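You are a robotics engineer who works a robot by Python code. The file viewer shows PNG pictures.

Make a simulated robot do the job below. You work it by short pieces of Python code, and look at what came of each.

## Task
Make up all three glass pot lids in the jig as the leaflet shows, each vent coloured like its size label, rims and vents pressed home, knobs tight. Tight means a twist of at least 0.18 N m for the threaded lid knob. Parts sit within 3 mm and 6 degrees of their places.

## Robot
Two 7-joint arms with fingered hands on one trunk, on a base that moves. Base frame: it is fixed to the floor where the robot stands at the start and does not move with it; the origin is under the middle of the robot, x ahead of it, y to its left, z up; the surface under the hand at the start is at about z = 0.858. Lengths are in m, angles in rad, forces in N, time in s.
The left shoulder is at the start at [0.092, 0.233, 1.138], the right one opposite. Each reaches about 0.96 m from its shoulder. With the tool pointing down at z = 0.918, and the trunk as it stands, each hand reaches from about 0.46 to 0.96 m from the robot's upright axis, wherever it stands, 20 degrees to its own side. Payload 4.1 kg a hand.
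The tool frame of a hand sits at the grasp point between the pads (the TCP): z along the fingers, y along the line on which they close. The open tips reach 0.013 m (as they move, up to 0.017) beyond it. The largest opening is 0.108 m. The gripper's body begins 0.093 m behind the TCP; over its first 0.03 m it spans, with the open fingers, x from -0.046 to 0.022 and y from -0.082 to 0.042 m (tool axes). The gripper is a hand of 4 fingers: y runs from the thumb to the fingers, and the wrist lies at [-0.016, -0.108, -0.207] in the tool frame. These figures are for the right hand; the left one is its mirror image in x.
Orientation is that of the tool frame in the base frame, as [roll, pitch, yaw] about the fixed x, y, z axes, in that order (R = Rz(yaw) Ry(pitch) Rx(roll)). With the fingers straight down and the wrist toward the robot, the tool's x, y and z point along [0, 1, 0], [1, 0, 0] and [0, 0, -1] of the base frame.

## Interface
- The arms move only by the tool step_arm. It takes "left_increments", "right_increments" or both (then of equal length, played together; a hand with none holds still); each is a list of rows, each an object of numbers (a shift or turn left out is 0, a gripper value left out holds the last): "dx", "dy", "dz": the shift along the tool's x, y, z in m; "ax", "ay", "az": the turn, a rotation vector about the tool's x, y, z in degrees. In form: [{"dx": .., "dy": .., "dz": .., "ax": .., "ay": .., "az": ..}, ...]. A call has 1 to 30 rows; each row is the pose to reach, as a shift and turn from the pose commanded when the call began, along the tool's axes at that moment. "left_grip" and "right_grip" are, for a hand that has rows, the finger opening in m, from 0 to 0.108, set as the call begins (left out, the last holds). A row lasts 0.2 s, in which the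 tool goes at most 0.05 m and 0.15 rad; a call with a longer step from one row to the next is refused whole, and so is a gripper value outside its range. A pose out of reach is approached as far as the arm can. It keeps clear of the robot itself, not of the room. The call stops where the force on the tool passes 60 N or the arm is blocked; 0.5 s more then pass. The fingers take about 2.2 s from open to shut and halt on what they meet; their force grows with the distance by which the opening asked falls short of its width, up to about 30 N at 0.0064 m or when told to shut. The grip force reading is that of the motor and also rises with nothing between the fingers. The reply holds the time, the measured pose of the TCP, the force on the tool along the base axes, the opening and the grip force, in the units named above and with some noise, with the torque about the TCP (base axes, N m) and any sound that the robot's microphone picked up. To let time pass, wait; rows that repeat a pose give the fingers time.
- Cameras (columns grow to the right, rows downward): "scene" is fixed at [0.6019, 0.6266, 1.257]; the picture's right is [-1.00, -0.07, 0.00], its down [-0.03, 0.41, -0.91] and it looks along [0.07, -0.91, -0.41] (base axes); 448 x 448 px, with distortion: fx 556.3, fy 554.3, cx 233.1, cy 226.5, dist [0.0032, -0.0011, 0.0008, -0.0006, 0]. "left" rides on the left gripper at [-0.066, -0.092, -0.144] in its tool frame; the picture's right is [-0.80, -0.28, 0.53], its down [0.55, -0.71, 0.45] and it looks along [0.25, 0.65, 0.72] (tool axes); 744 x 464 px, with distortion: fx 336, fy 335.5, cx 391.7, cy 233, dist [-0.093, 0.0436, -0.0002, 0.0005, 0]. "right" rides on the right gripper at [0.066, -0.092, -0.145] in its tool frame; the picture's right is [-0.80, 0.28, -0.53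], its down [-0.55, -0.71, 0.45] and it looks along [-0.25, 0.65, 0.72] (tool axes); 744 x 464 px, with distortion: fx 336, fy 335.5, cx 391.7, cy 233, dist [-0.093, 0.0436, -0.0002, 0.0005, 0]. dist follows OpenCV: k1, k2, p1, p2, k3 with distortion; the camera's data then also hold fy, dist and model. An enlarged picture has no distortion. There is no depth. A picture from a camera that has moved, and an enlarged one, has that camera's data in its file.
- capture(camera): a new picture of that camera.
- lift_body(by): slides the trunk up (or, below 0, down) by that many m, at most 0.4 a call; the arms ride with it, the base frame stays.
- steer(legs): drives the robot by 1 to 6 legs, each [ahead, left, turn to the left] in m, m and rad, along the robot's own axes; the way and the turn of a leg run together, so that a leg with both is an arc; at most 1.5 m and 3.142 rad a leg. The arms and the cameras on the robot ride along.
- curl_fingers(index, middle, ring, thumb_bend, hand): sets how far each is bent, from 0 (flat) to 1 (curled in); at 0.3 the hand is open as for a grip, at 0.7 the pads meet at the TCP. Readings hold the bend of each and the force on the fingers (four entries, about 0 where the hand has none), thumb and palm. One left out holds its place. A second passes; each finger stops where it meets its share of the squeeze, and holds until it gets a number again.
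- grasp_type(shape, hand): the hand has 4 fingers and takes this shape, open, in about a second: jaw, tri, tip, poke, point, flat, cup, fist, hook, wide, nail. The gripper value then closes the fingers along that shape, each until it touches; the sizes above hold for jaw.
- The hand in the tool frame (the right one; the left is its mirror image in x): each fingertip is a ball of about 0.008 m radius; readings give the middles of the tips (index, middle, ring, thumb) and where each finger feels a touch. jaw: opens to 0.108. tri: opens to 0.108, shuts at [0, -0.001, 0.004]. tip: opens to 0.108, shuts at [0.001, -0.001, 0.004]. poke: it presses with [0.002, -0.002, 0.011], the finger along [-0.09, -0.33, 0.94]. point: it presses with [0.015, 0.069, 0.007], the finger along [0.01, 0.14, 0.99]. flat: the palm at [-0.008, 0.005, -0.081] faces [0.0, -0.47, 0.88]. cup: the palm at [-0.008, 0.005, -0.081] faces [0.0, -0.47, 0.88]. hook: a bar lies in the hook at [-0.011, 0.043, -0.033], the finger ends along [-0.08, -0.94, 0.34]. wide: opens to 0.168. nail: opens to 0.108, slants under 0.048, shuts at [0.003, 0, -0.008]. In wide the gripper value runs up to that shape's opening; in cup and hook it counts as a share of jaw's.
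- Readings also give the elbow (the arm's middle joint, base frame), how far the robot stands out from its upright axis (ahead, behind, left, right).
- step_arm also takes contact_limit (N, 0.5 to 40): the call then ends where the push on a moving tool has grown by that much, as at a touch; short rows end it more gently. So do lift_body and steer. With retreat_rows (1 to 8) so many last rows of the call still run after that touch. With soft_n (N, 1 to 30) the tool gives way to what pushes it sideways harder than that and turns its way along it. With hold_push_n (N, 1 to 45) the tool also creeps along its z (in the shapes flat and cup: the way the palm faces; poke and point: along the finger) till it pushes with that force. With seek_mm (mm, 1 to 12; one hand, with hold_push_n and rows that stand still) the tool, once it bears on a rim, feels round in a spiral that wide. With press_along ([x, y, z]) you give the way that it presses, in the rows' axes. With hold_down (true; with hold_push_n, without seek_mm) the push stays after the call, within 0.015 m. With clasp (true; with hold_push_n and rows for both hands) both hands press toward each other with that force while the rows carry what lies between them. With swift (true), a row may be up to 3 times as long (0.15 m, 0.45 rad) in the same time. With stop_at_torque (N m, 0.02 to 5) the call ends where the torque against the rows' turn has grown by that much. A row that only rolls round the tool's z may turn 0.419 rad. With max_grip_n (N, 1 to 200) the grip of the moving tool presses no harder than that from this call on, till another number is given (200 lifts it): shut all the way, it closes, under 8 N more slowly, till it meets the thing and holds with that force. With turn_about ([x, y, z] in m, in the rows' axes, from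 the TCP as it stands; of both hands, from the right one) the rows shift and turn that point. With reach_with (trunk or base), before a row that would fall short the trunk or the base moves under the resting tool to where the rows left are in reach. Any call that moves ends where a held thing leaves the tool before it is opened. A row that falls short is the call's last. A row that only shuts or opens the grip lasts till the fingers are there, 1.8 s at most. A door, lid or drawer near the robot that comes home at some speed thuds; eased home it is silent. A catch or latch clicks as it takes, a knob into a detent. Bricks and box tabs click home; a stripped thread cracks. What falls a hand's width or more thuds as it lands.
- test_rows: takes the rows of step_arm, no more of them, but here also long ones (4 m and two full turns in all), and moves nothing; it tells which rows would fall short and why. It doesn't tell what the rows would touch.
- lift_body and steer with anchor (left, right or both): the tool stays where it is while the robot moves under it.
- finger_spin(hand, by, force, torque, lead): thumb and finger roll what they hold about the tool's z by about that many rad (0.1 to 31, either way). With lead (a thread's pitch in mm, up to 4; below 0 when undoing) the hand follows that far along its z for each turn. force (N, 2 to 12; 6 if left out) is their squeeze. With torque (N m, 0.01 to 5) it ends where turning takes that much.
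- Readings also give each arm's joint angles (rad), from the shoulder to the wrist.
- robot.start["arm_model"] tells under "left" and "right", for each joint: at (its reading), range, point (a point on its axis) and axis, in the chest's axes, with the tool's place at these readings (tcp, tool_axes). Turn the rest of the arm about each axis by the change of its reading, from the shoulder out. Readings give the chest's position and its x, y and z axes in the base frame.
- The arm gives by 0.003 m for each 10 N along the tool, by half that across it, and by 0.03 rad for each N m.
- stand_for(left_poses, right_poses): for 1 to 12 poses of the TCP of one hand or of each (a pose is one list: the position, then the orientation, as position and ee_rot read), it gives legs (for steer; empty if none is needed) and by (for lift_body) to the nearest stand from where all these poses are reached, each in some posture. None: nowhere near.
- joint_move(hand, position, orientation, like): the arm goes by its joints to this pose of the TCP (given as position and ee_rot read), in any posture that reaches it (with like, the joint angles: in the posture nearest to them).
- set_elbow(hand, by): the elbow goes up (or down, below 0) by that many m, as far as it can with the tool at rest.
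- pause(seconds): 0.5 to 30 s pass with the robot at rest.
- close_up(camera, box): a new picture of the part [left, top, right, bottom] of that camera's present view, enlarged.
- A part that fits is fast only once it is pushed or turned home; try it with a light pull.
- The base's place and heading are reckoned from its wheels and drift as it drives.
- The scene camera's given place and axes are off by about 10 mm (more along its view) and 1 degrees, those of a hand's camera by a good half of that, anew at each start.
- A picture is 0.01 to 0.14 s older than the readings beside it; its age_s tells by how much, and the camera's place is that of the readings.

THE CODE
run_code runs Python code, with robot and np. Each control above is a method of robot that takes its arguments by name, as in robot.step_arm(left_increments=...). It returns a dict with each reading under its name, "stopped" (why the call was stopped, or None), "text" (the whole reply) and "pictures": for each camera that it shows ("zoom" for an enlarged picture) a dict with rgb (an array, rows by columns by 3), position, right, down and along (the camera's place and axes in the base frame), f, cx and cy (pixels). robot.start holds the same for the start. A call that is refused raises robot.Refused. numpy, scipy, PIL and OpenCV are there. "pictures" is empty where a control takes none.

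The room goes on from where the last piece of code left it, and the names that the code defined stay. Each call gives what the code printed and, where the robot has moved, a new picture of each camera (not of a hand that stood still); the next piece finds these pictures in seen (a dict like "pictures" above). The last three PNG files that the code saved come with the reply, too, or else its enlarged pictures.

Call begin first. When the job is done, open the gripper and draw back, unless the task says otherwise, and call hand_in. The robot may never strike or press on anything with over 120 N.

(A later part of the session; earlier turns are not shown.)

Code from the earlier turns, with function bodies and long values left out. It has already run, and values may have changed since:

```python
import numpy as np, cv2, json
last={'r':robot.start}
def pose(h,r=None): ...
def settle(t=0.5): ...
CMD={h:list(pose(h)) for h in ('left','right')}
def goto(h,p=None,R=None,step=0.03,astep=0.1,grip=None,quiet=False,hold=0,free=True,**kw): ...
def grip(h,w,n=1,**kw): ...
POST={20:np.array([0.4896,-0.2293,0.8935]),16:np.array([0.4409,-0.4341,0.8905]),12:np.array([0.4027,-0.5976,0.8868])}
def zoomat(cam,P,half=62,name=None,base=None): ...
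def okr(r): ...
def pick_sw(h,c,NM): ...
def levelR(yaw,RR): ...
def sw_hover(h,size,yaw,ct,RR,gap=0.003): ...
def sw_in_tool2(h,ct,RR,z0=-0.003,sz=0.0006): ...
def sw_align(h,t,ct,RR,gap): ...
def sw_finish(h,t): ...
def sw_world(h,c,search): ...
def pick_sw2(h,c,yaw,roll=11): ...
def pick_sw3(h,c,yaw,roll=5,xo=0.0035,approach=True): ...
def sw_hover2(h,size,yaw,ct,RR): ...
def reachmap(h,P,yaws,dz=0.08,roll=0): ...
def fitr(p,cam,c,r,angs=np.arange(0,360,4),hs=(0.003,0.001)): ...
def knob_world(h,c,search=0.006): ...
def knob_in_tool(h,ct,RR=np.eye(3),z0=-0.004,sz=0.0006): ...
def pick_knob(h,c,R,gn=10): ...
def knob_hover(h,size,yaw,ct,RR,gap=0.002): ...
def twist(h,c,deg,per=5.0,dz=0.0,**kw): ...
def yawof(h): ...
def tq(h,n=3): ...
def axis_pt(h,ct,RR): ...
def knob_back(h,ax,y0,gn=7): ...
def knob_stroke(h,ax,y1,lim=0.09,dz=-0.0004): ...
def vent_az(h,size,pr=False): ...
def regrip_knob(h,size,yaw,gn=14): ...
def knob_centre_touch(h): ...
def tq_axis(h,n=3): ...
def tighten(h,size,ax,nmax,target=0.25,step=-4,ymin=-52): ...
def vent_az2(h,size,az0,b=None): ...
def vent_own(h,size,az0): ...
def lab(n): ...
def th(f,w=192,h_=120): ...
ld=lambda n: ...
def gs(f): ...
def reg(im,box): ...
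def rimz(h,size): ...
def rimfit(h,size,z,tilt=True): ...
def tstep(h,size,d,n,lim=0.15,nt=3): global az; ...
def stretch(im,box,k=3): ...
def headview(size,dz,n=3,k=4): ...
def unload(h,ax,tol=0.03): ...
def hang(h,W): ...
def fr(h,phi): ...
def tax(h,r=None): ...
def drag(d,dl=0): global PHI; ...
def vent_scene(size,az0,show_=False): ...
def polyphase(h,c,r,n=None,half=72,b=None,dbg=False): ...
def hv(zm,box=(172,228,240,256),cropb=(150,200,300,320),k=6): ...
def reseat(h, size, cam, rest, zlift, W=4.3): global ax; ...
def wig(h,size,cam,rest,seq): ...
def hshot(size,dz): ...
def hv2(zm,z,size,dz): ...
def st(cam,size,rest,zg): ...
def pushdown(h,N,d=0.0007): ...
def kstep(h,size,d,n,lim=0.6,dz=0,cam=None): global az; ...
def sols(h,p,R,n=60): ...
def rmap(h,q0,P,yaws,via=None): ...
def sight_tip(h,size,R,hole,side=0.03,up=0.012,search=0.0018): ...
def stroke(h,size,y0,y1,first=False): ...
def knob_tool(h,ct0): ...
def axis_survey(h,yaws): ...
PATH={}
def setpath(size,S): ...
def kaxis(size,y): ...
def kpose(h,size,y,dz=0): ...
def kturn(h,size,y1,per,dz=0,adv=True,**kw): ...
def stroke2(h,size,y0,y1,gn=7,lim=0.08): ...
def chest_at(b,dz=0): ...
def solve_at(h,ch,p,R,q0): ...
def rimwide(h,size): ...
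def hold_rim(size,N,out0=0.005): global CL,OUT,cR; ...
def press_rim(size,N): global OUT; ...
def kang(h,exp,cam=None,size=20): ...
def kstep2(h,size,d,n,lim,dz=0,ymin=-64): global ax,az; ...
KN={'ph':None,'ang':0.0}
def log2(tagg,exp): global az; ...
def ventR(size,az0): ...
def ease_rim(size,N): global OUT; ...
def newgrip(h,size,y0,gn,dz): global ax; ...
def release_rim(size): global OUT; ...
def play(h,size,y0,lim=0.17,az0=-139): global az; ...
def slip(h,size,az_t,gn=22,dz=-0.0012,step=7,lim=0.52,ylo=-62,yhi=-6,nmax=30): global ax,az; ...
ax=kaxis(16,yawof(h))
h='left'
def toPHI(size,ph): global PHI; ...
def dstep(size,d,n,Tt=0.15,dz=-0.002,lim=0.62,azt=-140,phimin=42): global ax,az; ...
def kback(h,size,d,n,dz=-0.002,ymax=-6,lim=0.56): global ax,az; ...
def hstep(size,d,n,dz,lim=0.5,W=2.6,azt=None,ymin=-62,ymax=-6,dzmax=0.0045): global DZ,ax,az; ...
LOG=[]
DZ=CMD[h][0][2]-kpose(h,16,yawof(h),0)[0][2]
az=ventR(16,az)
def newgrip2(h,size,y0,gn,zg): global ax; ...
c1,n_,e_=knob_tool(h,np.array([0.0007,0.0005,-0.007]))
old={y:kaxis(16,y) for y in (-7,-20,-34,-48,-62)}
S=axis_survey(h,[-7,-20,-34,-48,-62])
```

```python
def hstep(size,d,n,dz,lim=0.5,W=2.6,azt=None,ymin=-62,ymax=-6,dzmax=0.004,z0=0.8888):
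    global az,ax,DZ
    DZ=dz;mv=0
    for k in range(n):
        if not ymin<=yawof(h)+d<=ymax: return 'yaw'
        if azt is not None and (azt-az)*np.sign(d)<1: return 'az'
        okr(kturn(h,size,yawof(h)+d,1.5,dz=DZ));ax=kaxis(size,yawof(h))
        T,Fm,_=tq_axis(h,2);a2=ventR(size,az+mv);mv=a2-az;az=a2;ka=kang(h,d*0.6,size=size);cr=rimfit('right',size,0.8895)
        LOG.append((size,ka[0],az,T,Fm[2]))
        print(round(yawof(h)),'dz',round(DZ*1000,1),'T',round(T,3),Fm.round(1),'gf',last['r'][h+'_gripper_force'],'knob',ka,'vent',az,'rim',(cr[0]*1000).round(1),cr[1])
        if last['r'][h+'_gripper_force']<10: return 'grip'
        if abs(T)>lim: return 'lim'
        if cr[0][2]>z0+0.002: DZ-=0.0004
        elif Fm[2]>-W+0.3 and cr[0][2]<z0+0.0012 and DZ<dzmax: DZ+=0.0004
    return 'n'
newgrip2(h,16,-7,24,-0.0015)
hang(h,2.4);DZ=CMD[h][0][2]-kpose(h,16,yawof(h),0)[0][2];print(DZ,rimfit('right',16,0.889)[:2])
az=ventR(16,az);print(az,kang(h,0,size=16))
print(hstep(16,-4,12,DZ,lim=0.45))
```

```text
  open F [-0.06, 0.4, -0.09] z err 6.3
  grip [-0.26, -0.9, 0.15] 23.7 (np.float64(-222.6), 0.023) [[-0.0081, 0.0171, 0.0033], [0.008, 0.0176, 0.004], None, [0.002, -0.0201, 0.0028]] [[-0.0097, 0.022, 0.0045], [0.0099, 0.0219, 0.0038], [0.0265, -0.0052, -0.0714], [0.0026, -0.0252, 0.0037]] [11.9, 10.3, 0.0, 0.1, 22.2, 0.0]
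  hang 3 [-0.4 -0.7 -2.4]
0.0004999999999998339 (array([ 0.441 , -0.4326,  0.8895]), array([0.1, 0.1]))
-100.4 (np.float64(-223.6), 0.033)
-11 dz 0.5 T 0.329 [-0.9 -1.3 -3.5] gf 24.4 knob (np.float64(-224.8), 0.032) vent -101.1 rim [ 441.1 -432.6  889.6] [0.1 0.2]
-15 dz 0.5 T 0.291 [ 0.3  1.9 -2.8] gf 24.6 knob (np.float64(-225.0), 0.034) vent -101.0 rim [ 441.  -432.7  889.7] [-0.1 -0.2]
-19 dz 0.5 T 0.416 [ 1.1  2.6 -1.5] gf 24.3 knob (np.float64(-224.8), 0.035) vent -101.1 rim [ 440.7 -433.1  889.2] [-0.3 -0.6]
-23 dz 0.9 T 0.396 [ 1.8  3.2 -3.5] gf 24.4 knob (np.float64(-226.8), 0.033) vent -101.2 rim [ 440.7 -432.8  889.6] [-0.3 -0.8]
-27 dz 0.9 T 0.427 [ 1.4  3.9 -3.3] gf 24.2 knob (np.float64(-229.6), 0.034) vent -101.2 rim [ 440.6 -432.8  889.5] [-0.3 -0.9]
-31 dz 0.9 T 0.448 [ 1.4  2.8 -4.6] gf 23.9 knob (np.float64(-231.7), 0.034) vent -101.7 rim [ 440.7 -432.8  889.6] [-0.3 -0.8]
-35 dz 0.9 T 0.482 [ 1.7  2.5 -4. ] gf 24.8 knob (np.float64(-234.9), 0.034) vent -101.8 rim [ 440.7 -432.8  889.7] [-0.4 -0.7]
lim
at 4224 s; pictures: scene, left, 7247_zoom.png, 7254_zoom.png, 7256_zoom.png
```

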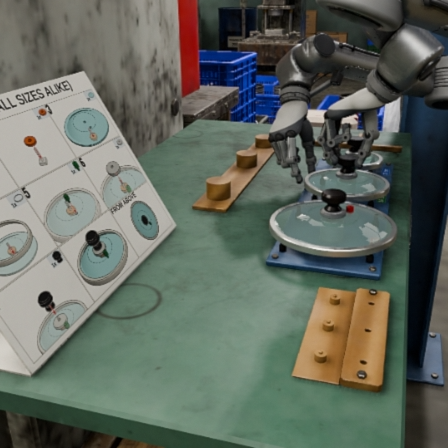

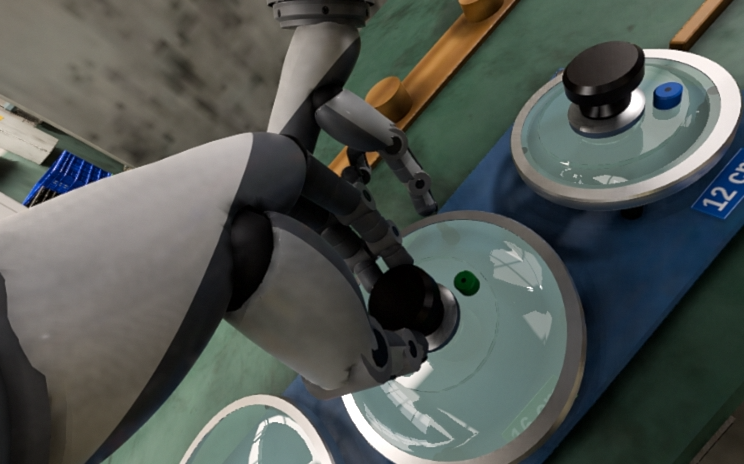

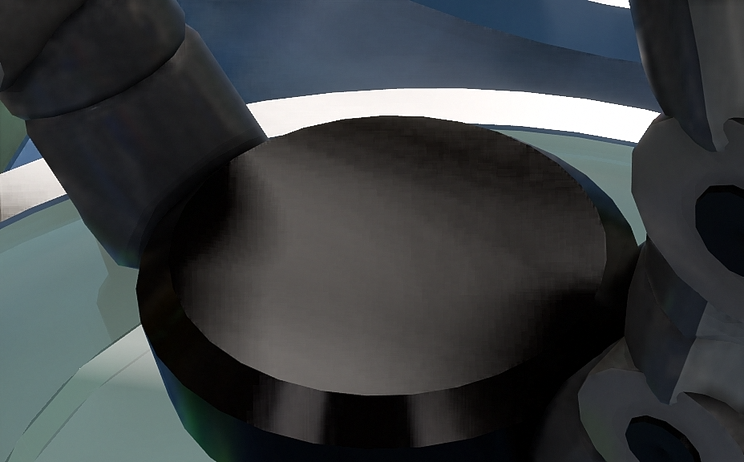

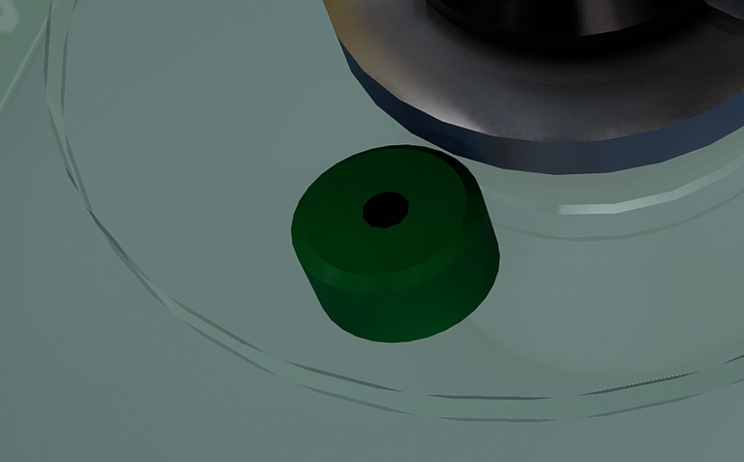

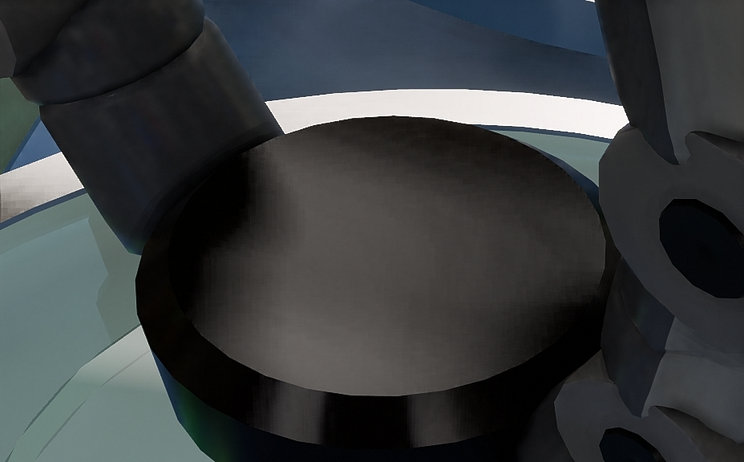

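```python
okr(kturn(h,16,yawof(h)+7,1.5,dz=DZ,adv=False));print(tq_axis(h,2)[:2])
okr(goto(h,*kpose(h,16,yawof(h),-0.0015),step=0.0007,quiet=True,free=False))
newgrip2(h,16,-62,24,-0.0015)
hang(h,2.4);DZ=CMD[h][0][2]-kpose(h,16,yawof(h),0)[0][2]
az=ventR(16,az);print(az,kang(h,0,size=16))
print(hstep(16,5,11,DZ,lim=0.5,azt=-75))
```

```text
(np.float64(-0.018703421164961872), array([ 2.095,  2.255, -2.83 ]))
  open F [-0.02, 0.22, 0.31] z err 6.6
  grip [1.49, -0.47, 0.24] 17.1 (np.float64(-232.6), 0.028) [[-0.0096, 0.0168, 0.0045], [0.0088, 0.016, 0.0037], None, [0.0008, -0.0209, 0.0038]] [[-0.0095, 0.0226, 0.0042], [0.0102, 0.0199, 0.0036], [0.027, -0.0037, -0.0705], [0.0016, -0.0263, 0.0025]] [8.2, 8.1, 0.0, 0.0, 15.4, 0.0]
  hang 2 [ 0.5  0.5 -2.8]
-99.5 (np.float64(-233.4), 0.033)
-57 dz -0.0 T -0.069 [ 2.7  0.8 -0.1] gf 24.0 knob (np.float64(-229.0), 0.031) vent -95.0 rim [ 440.5 -433.   888.9] [-0.2 -0.3]
-52 dz 0.4 T -0.209 [ 2.5  1.1 -3.2] gf 24.1 knob (np.float64(-226.3), 0.03) vent -93.0 rim [ 440.6 -432.9  889. ] [-0.2 -0.5]
-47 dz 0.4 T -0.394 [ 3.1  1.6 -0.4] gf 23.8 knob (np.float64(-223.8), 0.034) vent -92.7 rim [ 440.6 -432.9  888.8] [-0.1 -0.4]
-42 dz 0.8 T -0.206 [ 2.5  2.4 -1.9] gf 24.0 knob (np.float64(-217.1), 0.029) vent -91.4 rim [ 440.6 -432.9  889.1] [-0.2 -0.6]
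-37 dz 1.2 T -0.138 [ 2.2  1.8 -2.5] gf 24.0 knob (np.float64(-210.6), 0.032) vent -88.6 rim [ 440.6 -432.9  889.6] [-0.2 -1.1]
-32 dz 1.2 T -0.154 [ 3.9  2.1 -1.3] gf 24.8 knob (np.float64(-206.1), 0.031) vent -85.1 rim [ 440.4 -433.1  889.8] [-0.6 -0.9]
-27 dz 1.6 T -0.191 [ 2.4  1.8 -2.5] gf 23.8 knob (np.float64(-201.1), 0.032) vent -81.8 rim [ 440.6 -433.1  889.9] [-0.3 -1.3]
-22 dz 1.6 T -0.165 [ 2.3  2.  -2.6] gf 24.2 knob (np.float64(-196.6), 0.027) vent -79.1 rim [ 440.6 -433.1  890.3] [-0.2 -1.7]
-17 dz 1.6 T -0.161 [ 1.9  2.  -2.4] gf 24.5 knob (np.float64(-191.1), 0.024) vent -76.6 rim [ 440.6 -433.2  890.6] [-0.1 -1.9]
-12 dz 1.6 T -0.137 [ 0.   1.8 -2.8] gf 24.2 knob (np.float64(-187.4), 0.028) vent -73.4 rim [ 440.9 -433.5  888.9] [-0.7  0.9]
az
at 4270 s; pictures: scene, left, 7383_zoom.png, 7385_zoom.png, 7387_zoom.png
```

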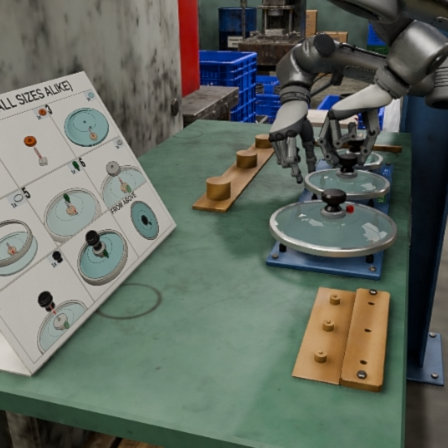

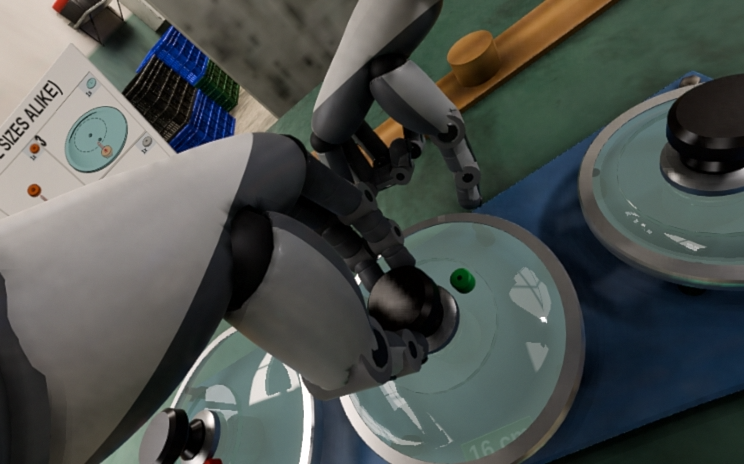

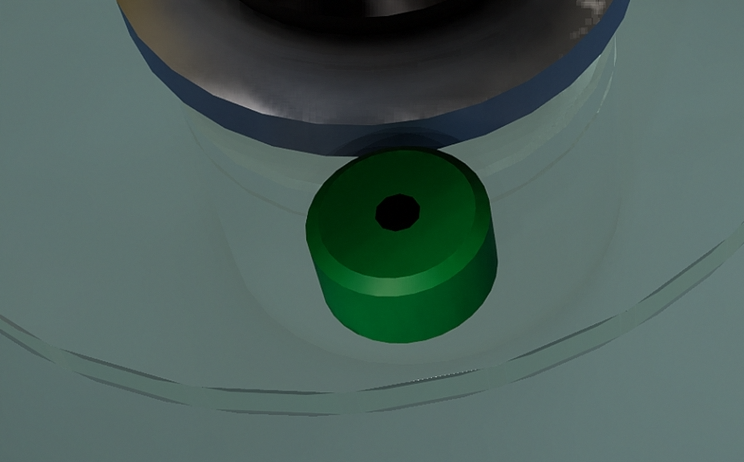

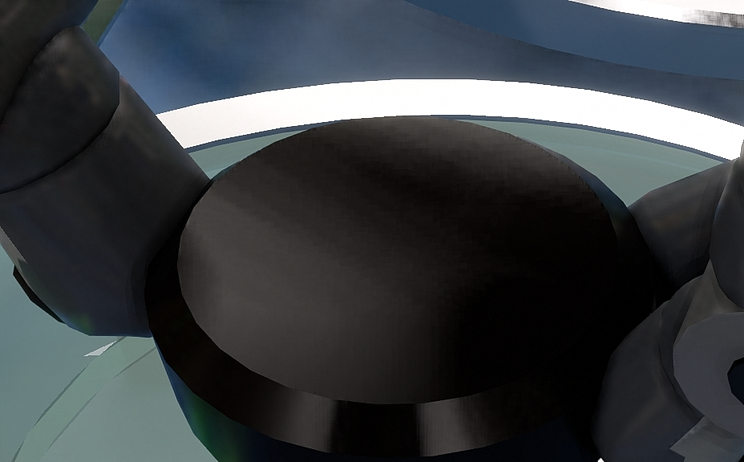

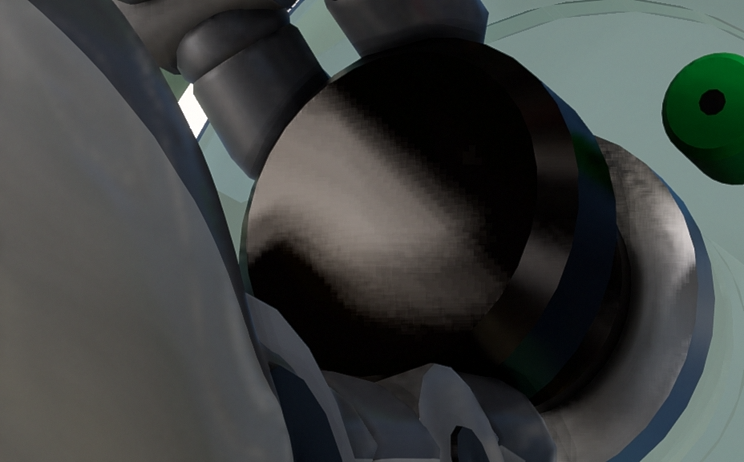

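```python
print(hstep(16,-5,11,0.0008,lim=0.47,azt=-140))
```

```text
-17 dz 0.8 T -0.003 [ 0.2  1.4 -1.7] gf 24.5 knob (np.float64(-189.8), 0.029) vent -76.8 rim [ 440.6 -433.4  889.9] [-0.2 -1.4]
-22 dz 1.2 T 0.034 [ 2.5  2.  -1.4] gf 23.6 knob (np.float64(-195.1), 0.022) vent -81.8 rim [ 440.6 -433.2  890.4] [-0.3 -1.8]
-27 dz 1.2 T 0.101 [ 0.   0.4 -3.4] gf 24.2 knob (np.float64(-199.5), 0.034) vent -84.8 rim [ 440.9 -433.1  890.5] [-0.1 -1.6]
-32 dz 1.2 T 0.171 [ 1.7  2.  -0.7] gf 23.7 knob (np.float64(-202.8), 0.027) vent -87.8 rim [ 440.6 -433.2  890.1] [-0.3 -1.4]
-37 dz 1.2 T 0.196 [ 2.5  1.3 -0.7] gf 23.9 knob (np.float64(-208.0), 0.031) vent -90.7 rim [ 440.6 -433.1  889.9] [-0.3 -1.3]
-42 dz 1.6 T 0.21 [ 2.8  0.8 -2.5] gf 24.0 knob (np.float64(-213.3), 0.031) vent -94.0 rim [ 440.6 -433.   890.1] [-0.5 -1.3]
-47 dz 1.6 T 0.21 [ 2.1  0.8 -2.9] gf 24.1 knob (np.float64(-218.5), 0.029) vent -97.3 rim [ 440.5 -433.   890.2] [-0.6 -1.3]
-52 dz 1.6 T 0.2 [ 1.9  0.5 -3.2] gf 23.6 knob (np.float64(-223.4), 0.029) vent -100.4 rim [ 440.6 -432.9  890.4] [-0.7 -1.3]
-57 dz 1.6 T 0.196 [ 2.1  0.8 -2.9] gf 23.8 knob (np.float64(-227.3), 0.032) vent -104.2 rim [ 440.5 -432.7  889.2] [ 0.1 -0.4]
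-62 dz 1.6 T 0.203 [ 1.7 -0.5 -1.5] gf 24.0 knob (np.float64(-232.0), 0.031) vent -107.0 rim [ 440.6 -432.8  890.6] [-1.  -1.3]
yaw
at 4299 s; pictures: scene, left, 7475_zoom.png, 7482_zoom.png, 7484_zoom.png
```

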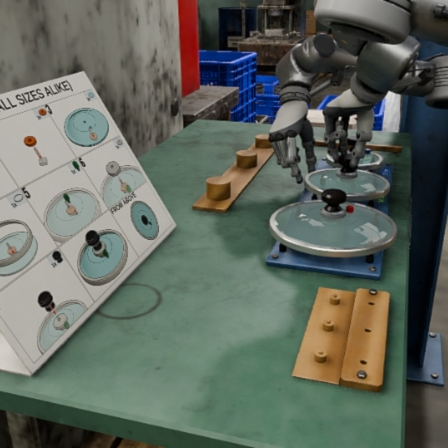

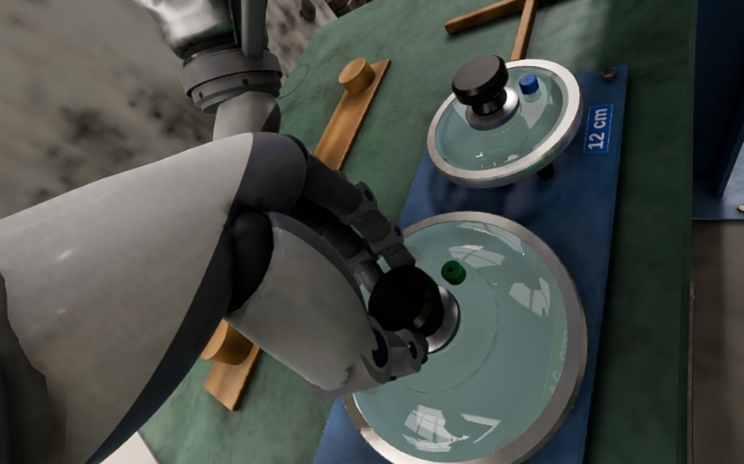

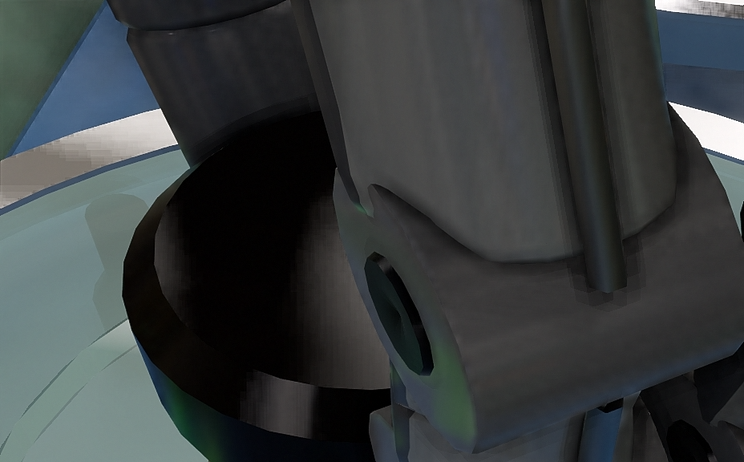

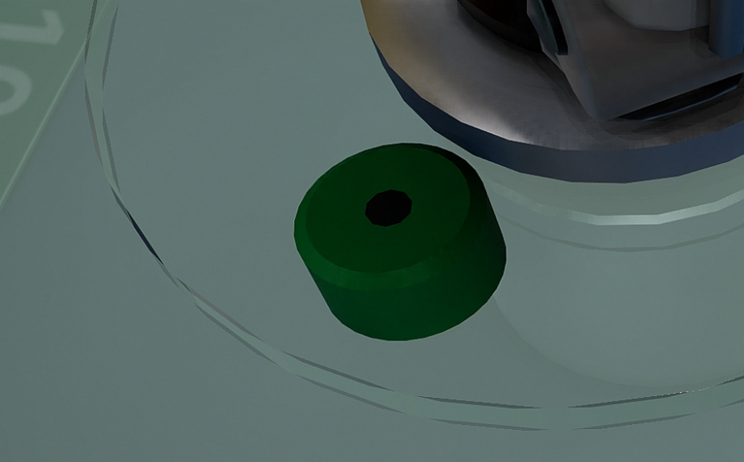

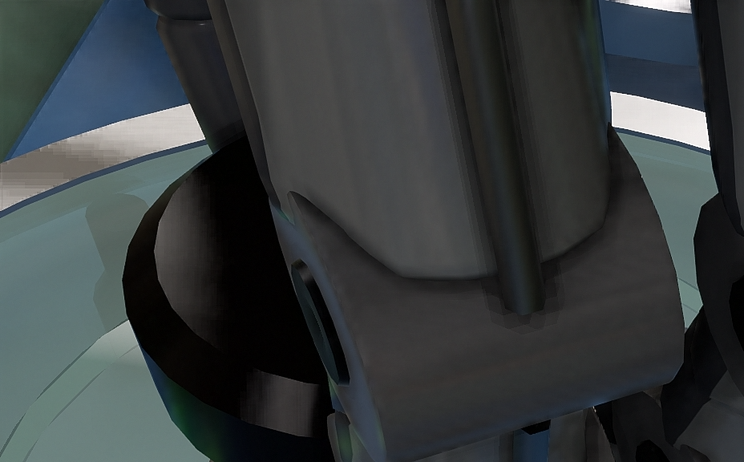

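```python
def hgrip(size,y0,gn=24,W=2.2):
    global DZ,az
    if last['r'][h+'_gripper_force']>8:
        T=tq_axis(h,1)[0]
        if abs(T)>0.08: okr(kturn(h,size,yawof(h)+T/0.075,1.5,dz=DZ,adv=False))
        okr(goto(h,*kpose(h,size,yawof(h),-0.0012),step=0.0007,quiet=True,free=False))
    newgrip2(h,size,y0,gn,-0.0015);hang(h,W);DZ=CMD[h][0][2]-kpose(h,size,yawof(h),0)[0][2];az=ventR(size,az);print('  start',az,kang(h,0,size=size))
hgrip(16,-7)
print(hstep(16,-5,11,DZ+0.0005,lim=0.47,azt=-140))
```

```text
open F [-0.44, -0.1, 0.19] z err 6.7
  grip [-0.01, -0.65, 1.09] 17.2 (np.float64(-230.1), 0.029) [[-0.0064, 0.0184, 0.0041], [0.0065, 0.0168, 0.0035], None, [0.0024, -0.0197, 0.0029]] [[-0.0103, 0.0222, 0.0032], [0.0094, 0.0225, 0.0038], [0.0271, -0.0041, -0.0713], [0.001, -0.0262, 0.0032]] [7.7, 8.3, 0.0, 0.1, 16.2, 0.0]
  hang 3 [-0.6 -1.3 -2.5]
  start -105.8 (np.float64(-230.1), 0.029)
-12 dz 1.0 T 0.146 [-0.6  0.5 -3. ] gf 23.8 knob (np.float64(-234.1), 0.034) vent -108.3 rim [ 441.2 -432.5  888.9] [ 0.4 -0.3]
-17 dz 1.0 T 0.235 [-1.   1.2 -3.2] gf 24.1 knob (np.float64(-238.4), 0.035) vent -111.9 rim [ 441.2 -432.5  889.1] [ 0.4 -0.5]
-22 dz 1.0 T 0.249 [ 0.2 -0.4 -2.8] gf 23.9 knob (np.float64(-242.3), 0.034) vent -114.8 rim [ 441.3 -432.3  889.3] [ 0.6 -0.4]
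-27 dz 1.0 T 0.286 [-0.6  1.  -3. ] gf 24.0 knob (np.float64(-247.5), 0.032) vent -118.5 rim [ 441.2 -432.5  889.5] [ 0.5 -0.7]
-32 dz 1.0 T 0.255 [-0.2 -0.3 -0.8] gf 23.8 knob (np.float64(-252.3), 0.033) vent -122.5 rim [ 441.3 -432.2  889.1] [ 0.6 -0.3]
-37 dz 1.4 T 0.289 [-1.  -1.  -2.9] gf 23.8 knob (np.float64(-256.9), 0.03) vent -126.2 rim [ 441.4 -432.2  889.2] [ 0.7 -0.2]
-42 dz 1.4 T 0.31 [ 1.1 -0.  -3. ] gf 24.0 knob (np.float64(-261.5), 0.034) vent -130.1 rim [ 441.2 -432.4  889.5] [ 0.1 -0.7]
-47 dz 1.4 T 0.301 [-0.6  0.9 -3. ] gf 24.1 knob (np.float64(-266.8), 0.032) vent -134.4 rim [ 441.3 -432.4  889.7] [ 0.6 -0.7]
-52 dz 1.4 T 0.291 [ 0.7 -0.9 -3.3] gf 24.2 knob (np.float64(-271.9), 0.035) vent -138.3 rim [ 441.3 -432.3  889.9] [-0.4 -0.3]
-57 dz 1.4 T 0.324 [-0.9 -0.3 -3.4] gf 23.6 knob (np.float64(-276.3), 0.025) vent -141.3 rim [ 441.4 -432.3  889.9] [0.6 0.1]
az
at 4346 s; pictures: scene, left, 7605_zoom.png, 7607_zoom.png, 7609_zoom.png
```

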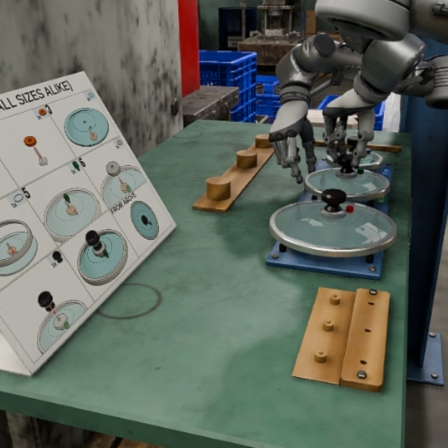

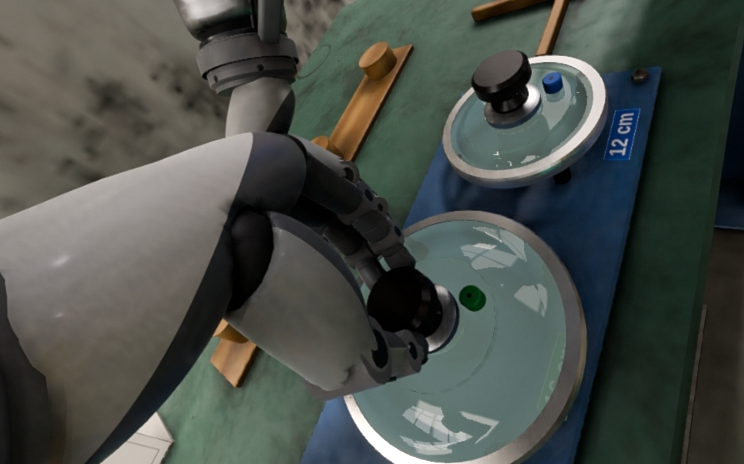

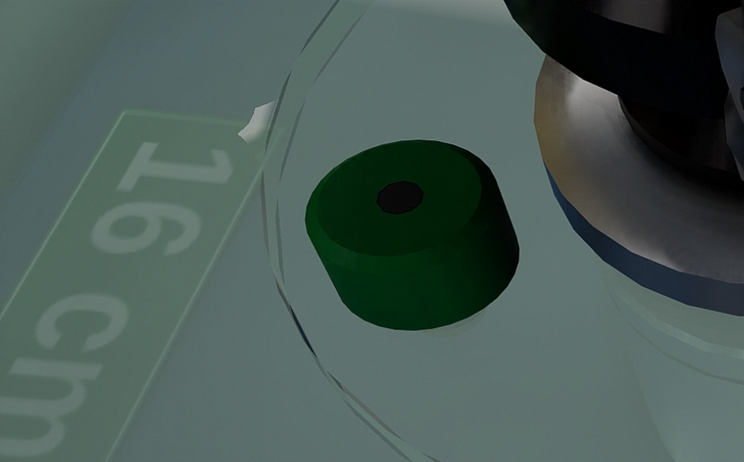

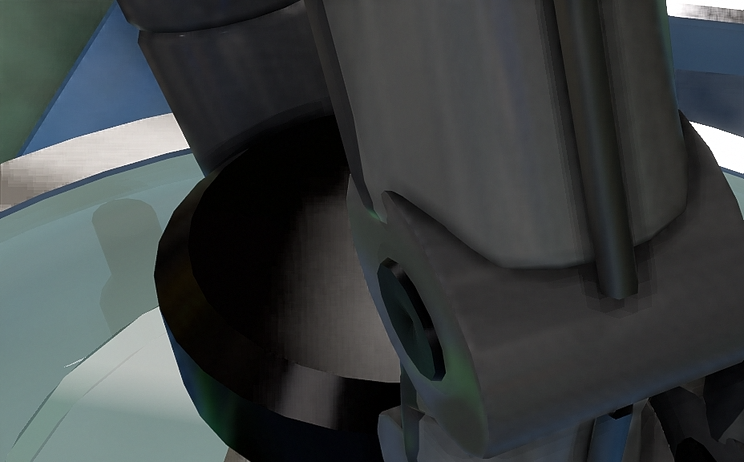

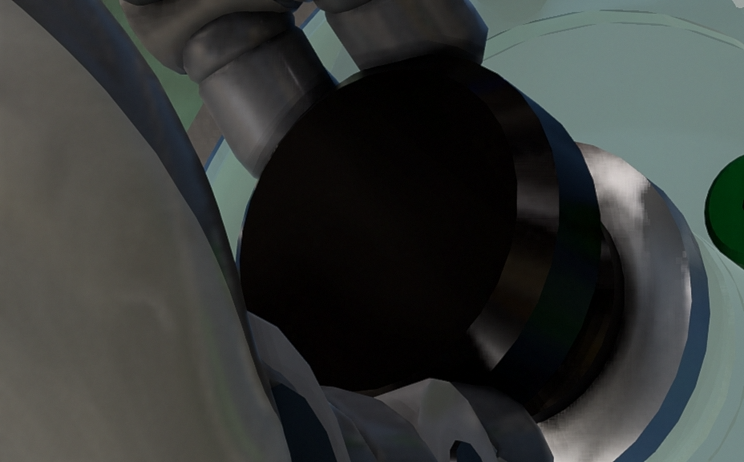

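```python
z=zoomat('scene',POST[16]+[0,0,0.02],70)
```

```text
at 4346 s; pictures: 7614_zoom.png
```

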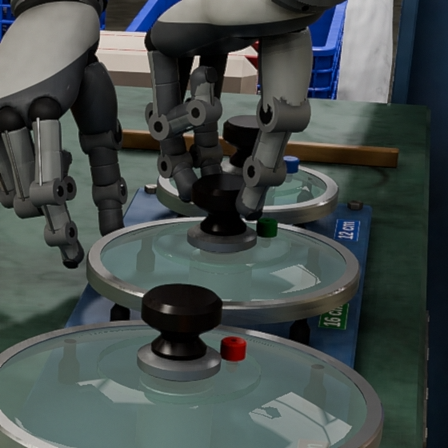

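```python
ventR0=ventR
def ventR(size,az0):
    if az0>-168:
        try: return ventR0(size,az0)
        except Exception as e: pass
    return vent_scene(size,az0)
print(vent_scene(16,-141))
hgrip(16,-7,gn=27)
print(hstep(16,-5,11,DZ+0.0005,lim=0.49))
```

```text
-193.8
  open F [0.03, -0.09, -0.15] z err 5.9
  grip [-2.04, 1.55, 0.03] 26.9 (np.float64(-271.5), 0.027) [[-0.0086, 0.0188, 0.0043], [0.0082, 0.0172, 0.0035], None, [0.0006, -0.019, 0.0028]] [[-0.01, 0.0225, 0.004], [0.0098, 0.022, 0.0047], [0.0275, -0.005, -0.0716], [0.0018, -0.0237, 0.0034]] [11.9, 12.0, 0.1, 0.0, 25.8, 0.1]
  hang 1 [-1.1  1.5 -2.2]
  start -137.4 (np.float64(-271.6), 0.023)
-12 dz -0.0 T 0.102 [-1.3  1.4 -3. ] gf 26.8 knob (np.float64(-275.4), 0.03) vent -141.1 rim [ 441.4 -432.3  888.9] [-0.1 -0.8]
-17 dz -0.0 T 0.216 [ 0.5  2.5 -0.1] gf 27.1 knob (np.float64(-278.4), 0.031) vent -143.6 rim [ 440.8 -432.1  889.2] [-0.1 -0.9]
-22 dz 0.4 T 0.314 [-1.6  1.1 -3.1] gf 27.1 knob (np.float64(-282.6), 0.035) vent -147.5 rim [ 441.  -431.9  889.3] [ 0.1 -0.7]
-27 dz 0.4 T 0.347 [-1.8  1.3 -3.3] gf 27.1 knob (np.float64(-286.8), 0.028) vent -151.5 rim [ 441.1 -432.   889.7] [ 0.2 -0.7]
-32 dz 0.4 T 0.408 [-1.1  1.7 -2.8] gf 26.8 knob (np.float64(-291.7), 0.031) vent -156.0 rim [ 441.1 -432.   890. ] [ 0.4 -0.8]
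-37 dz 0.4 T 0.41 [-1.6  1.3 -3. ] gf 26.4 knob (np.float64(-296.2), 0.031) vent -160.7 rim [ 441.1 -432.   890.1] [ 0.8 -0.6]
-42 dz 0.4 T 0.529 [ 0.6  0.3 -0.4] gf 27.3 knob (np.float64(-297.5), 0.032) vent -160.8 rim [ 441.1 -432.   889.9] [ 0.1 -1.1]
lim
at 4382 s; pictures: scene, left, 7698_zoom.png, 7705_zoom.png, 7707_zoom.png
```

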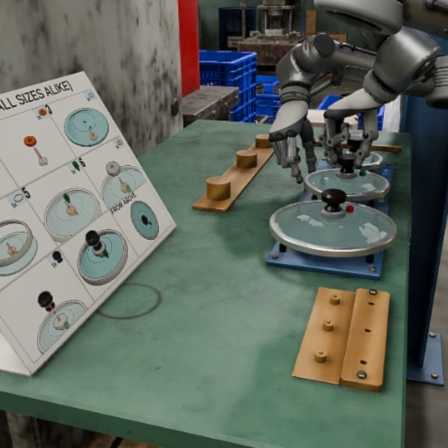

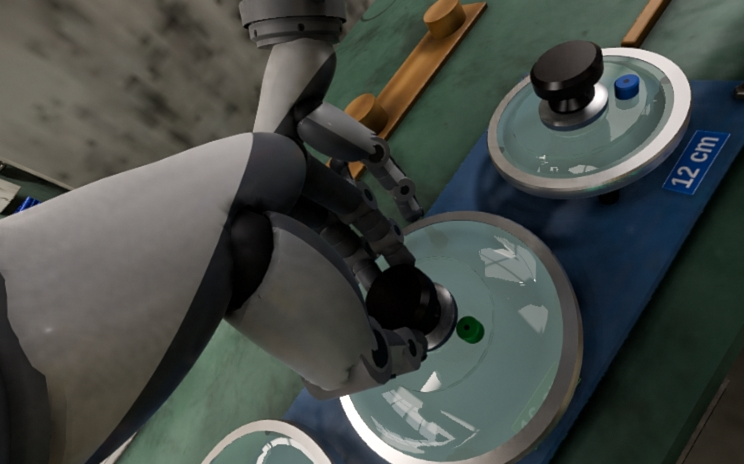

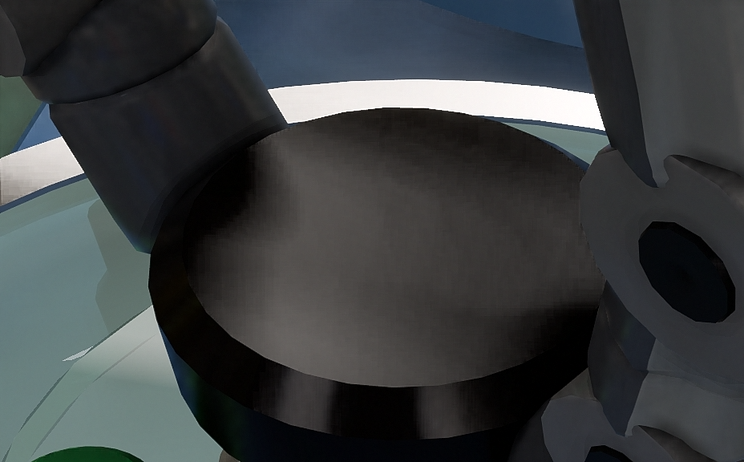

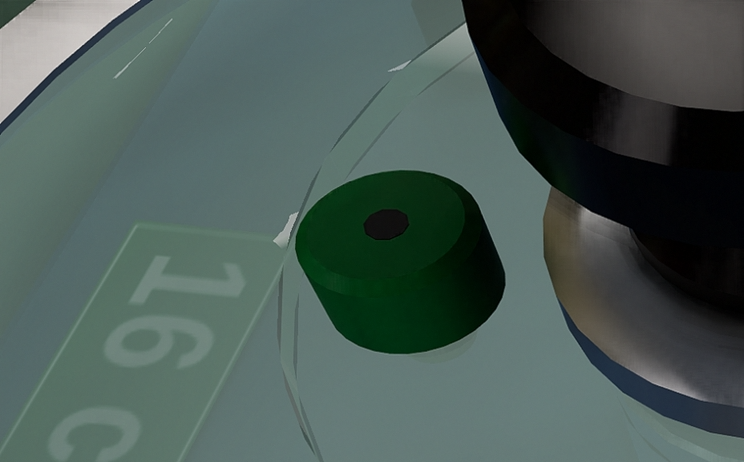

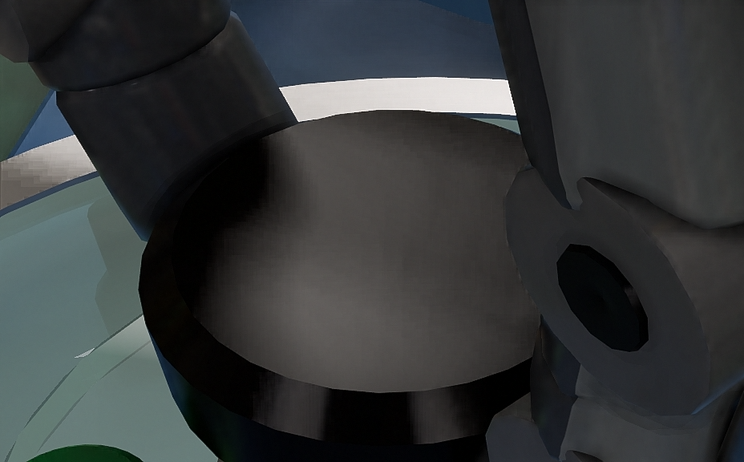

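```python
T,Fm,_=tq_axis(h,2);print(T,Fm,kang(h,0,size=16),ventR(16,az))
hgrip(16,-62,gn=27)
print(hstep(16,5,11,DZ+0.0005,lim=0.54))
```

```text
0.52035001724996 [ 0.395  0.655 -0.71 ] (np.float64(-297.2), 0.034) -160.9
  open F [-0.03, -0.34, 0.18] z err 7.1
  grip [1.72, 0.42, 1.53] 27.0 (np.float64(-302.1), 0.028) [[-0.0088, 0.0174, 0.0034], [0.0087, 0.0158, 0.0044], None, [0.0006, -0.0197, 0.0025]] [[-0.0098, 0.0222, 0.0043], [0.01, 0.0217, 0.0037], [0.0274, -0.0044, -0.0713], [0.0015, -0.0251, 0.0032]] [13.3, 9.7, 0.1, 0.0, 23.8, 0.1]
  hang 2 [ 2.   0.5 -2.3]
  start -155.4 (np.float64(-302.7), 0.028)
-57 dz 0.5 T -0.014 [ 0.3  0.3 -2.8] gf 26.8 knob (np.float64(-298.6), 0.033) vent -150.7 rim [ 440.6 -432.2  889.7] [ 0.1 -0.7]
-52 dz 0.5 T -0.056 [ 1.7  0.2 -2.7] gf 27.0 knob (np.float64(-294.8), 0.031) vent -147.4 rim [ 440.8 -432.   890.1] [-0.6 -1. ]
-47 dz 0.5 T -0.17 [ 2.9  1.3 -0.6] gf 27.0 knob (np.float64(-291.7), 0.035) vent -144.2 rim [ 440.7 -432.4  890.3] [-0.6 -0.9]
-42 dz 0.5 T -0.275 [ 3.2  1.6 -0.6] gf 27.1 knob (np.float64(-287.6), 0.034) vent -141.0 rim [ 440.7 -432.4  890.1] [-0.6 -0.9]
-37 dz 0.5 T -0.346 [ 3.   1.1 -1.9] gf 27.2 knob (np.float64(-283.4), 0.034) vent -137.9 rim [ 440.7 -432.4  890.2] [-1.1 -0.5]
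-32 dz 0.5 T -0.367 [ 3.2  0.9 -1.8] gf 27.1 knob (np.float64(-279.0), 0.032) vent -134.4 rim [ 440.6 -432.3  890.1] [-1.  -0.6]
-27 dz 0.5 T -0.347 [ 3.4  3.1 -1.5] gf 27.0 knob (np.float64(-274.7), 0.033) vent -130.4 rim [ 440.6 -432.5  890.4] [-0.8 -0.9]
-22 dz 0.5 T -0.344 [ 4.   3.8 -1.2] gf 26.7 knob (np.float64(-269.0), 0.026) vent -126.8 rim [ 440.6 -432.6  890.6] [-0.6 -1.3]
-17 dz 0.5 T -0.227 [ 2.9  2.5 -0. ] gf 26.4 knob (np.float64(-263.6), 0.032) vent -123.6 rim [ 440.6 -432.6  890.4] [-0.3 -1.2]
-12 dz 0.5 T -0.3 [ 3.3  3.3 -0. ] gf 26.7 knob (np.float64(-260.7), 0.033) vent -119.8 rim [ 440.6 -432.6  890. ] [-0.2 -1.1]
-7 dz 0.5 T -0.275 [ 3.   2.7 -1.3] gf 26.7 knob (np.float64(-254.4), 0.023) vent -116.6 rim [ 440.6 -432.5  890.3] [-0.2 -1.2]
n
at 4431 s; pictures: scene, left, 7850_zoom.png, 7852_zoom.png, 7854_zoom.png
```

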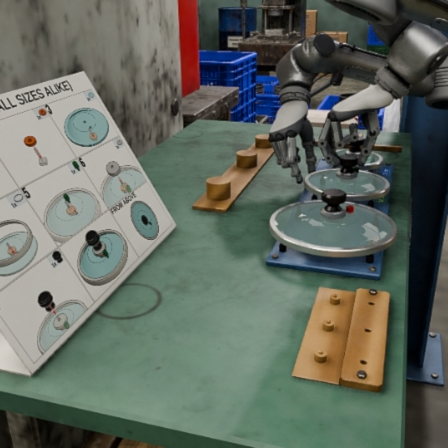

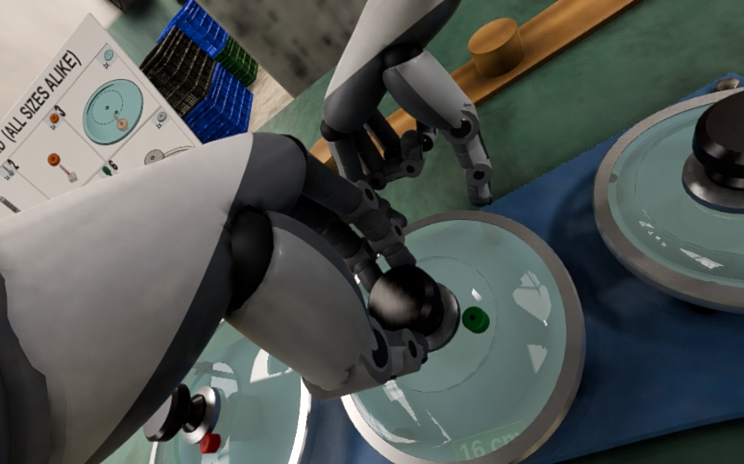

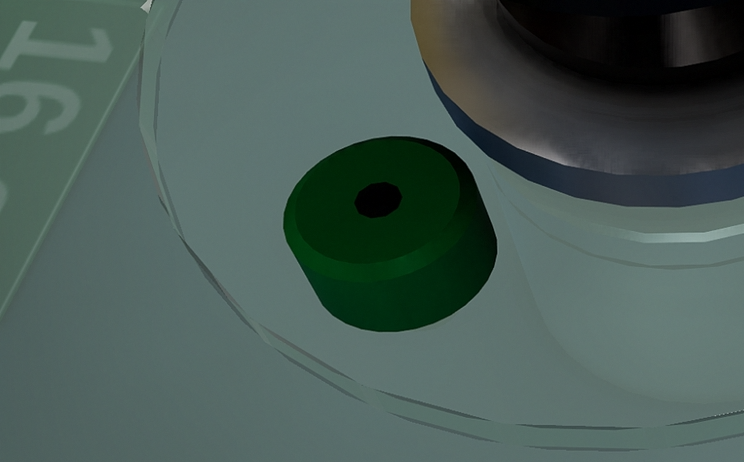

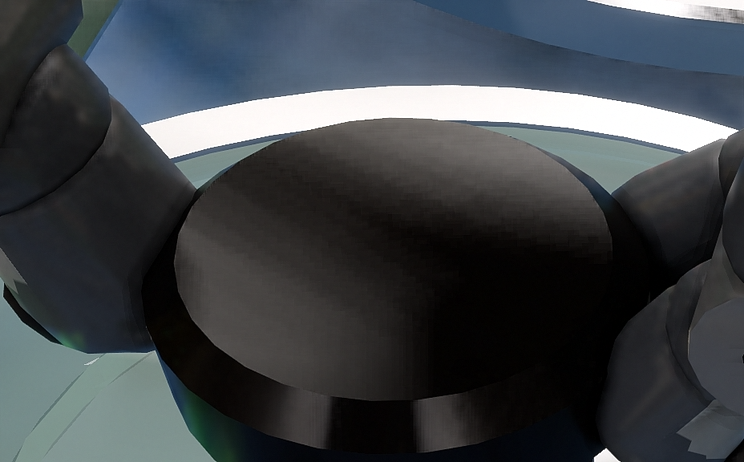

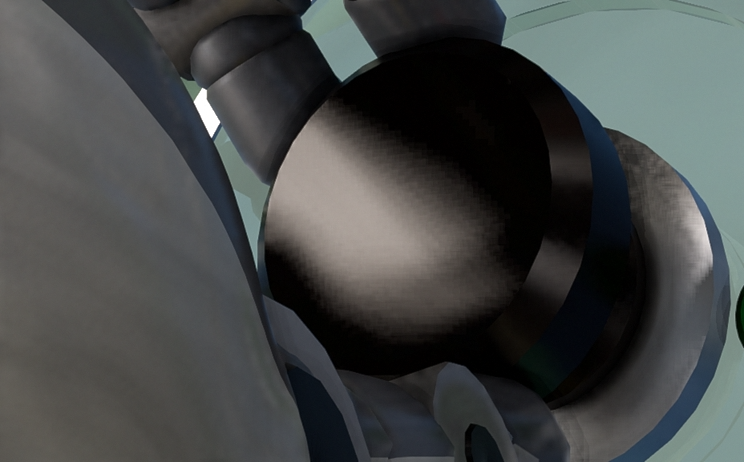

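```python
KN['ang']+=11.25
def pstep(size,d,n,dz,rel_t,lim=0.48,ymin=-62):
    global az,ax,DZ
    DZ=dz;mv=0
    for k in range(n):
        if yawof(h)+d<ymin: return 'yaw'
        if KN['ang']-az<rel_t+1.5: return 'rel'
        okr(kturn(h,size,yawof(h)+d,1.5,dz=DZ));ax=kaxis(size,yawof(h))
        T,Fm,_=tq_axis(h,2);a2=ventR(size,az+mv);mv=a2-az;az=a2;ka=kang(h,d*0.6,size=size)
        LOG.append((size,ka[0],az,T,Fm[2]))
        print(round(yawof(h)),'dz',round(DZ*1000,1),'T',round(T,3),Fm.round(1),'gf',last['r'][h+'_gripper_force'],'knob',ka,'vent',az,'rel',round(ka[0]-az,1))
        if last['r'][h+'_gripper_force']<10: return 'grip'
        if abs(T)>lim: return 'lim'
    return 'n'
okr(kturn(h,16,yawof(h)-3.5,1.5,dz=DZ,adv=False));print(kang(h,-1,size=16),ventR(16,az))
okr(goto(h,*kpose(h,16,yawof(h),-0.0035),step=0.0007,quiet=True,free=False));print(tq_axis(h,1)[:2])
print(pstep(16,-4.5,11,-0.0035,-146))
```

```text
(np.float64(-244.3), 0.028) -117.4
(np.float64(-0.10696316549582488), array([3.35, 5.84, 5.79]))
-15 dz -3.5 T 0.044 [2.4 4.  3.9] gf 27.3 knob (np.float64(-248.2), 0.033) vent -121.6 rel -126.6
-19 dz -3.5 T 0.119 [2.8 4.5 4.7] gf 26.7 knob (np.float64(-251.8), 0.033) vent -124.8 rel -127.0
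-24 dz -3.5 T 0.183 [3.5 4.4 4.6] gf 26.7 knob (np.float64(-255.2), 0.032) vent -128.4 rel -126.8
-28 dz -3.5 T 0.301 [2.5 5.3 4.1] gf 26.5 knob (np.float64(-259.2), 0.034) vent -131.9 rel -127.3
-33 dz -3.5 T 0.352 [2.5 4.7 3.2] gf 27.1 knob (np.float64(-263.0), 0.032) vent -134.9 rel -128.1
-37 dz -3.5 T 0.354 [2.5 4.4 3.9] gf 26.8 knob (np.float64(-267.4), 0.035) vent -137.2 rel -130.2
-42 dz -3.5 T 0.35 [4.4 1.9 3.7] gf 27.1 knob (np.float64(-271.3), 0.033) vent -139.4 rel -131.9
-46 dz -3.5 T 0.403 [4.4 4.  4.4] gf 27.5 knob (np.float64(-275.3), 0.034) vent -142.1 rel -133.2
-51 dz -3.5 T 0.392 [4.4 2.1 3.6] gf 27.3 knob (np.float64(-279.4), 0.03) vent -144.5 rel -134.9
-55 dz -3.5 T 0.376 [4.6 1.  2.9] gf 26.6 knob (np.float64(-283.2), 0.031) vent -146.9 rel -136.3
-60 dz -3.5 T 0.339 [4.5 1.7 3.9] gf 27.4 knob (np.float64(-288.0), 0.033) vent -149.8 rel -138.2
n
at 4458 s; pictures: scene, left, 7936_zoom.png, 7941_zoom.png, 7943_zoom.png
```

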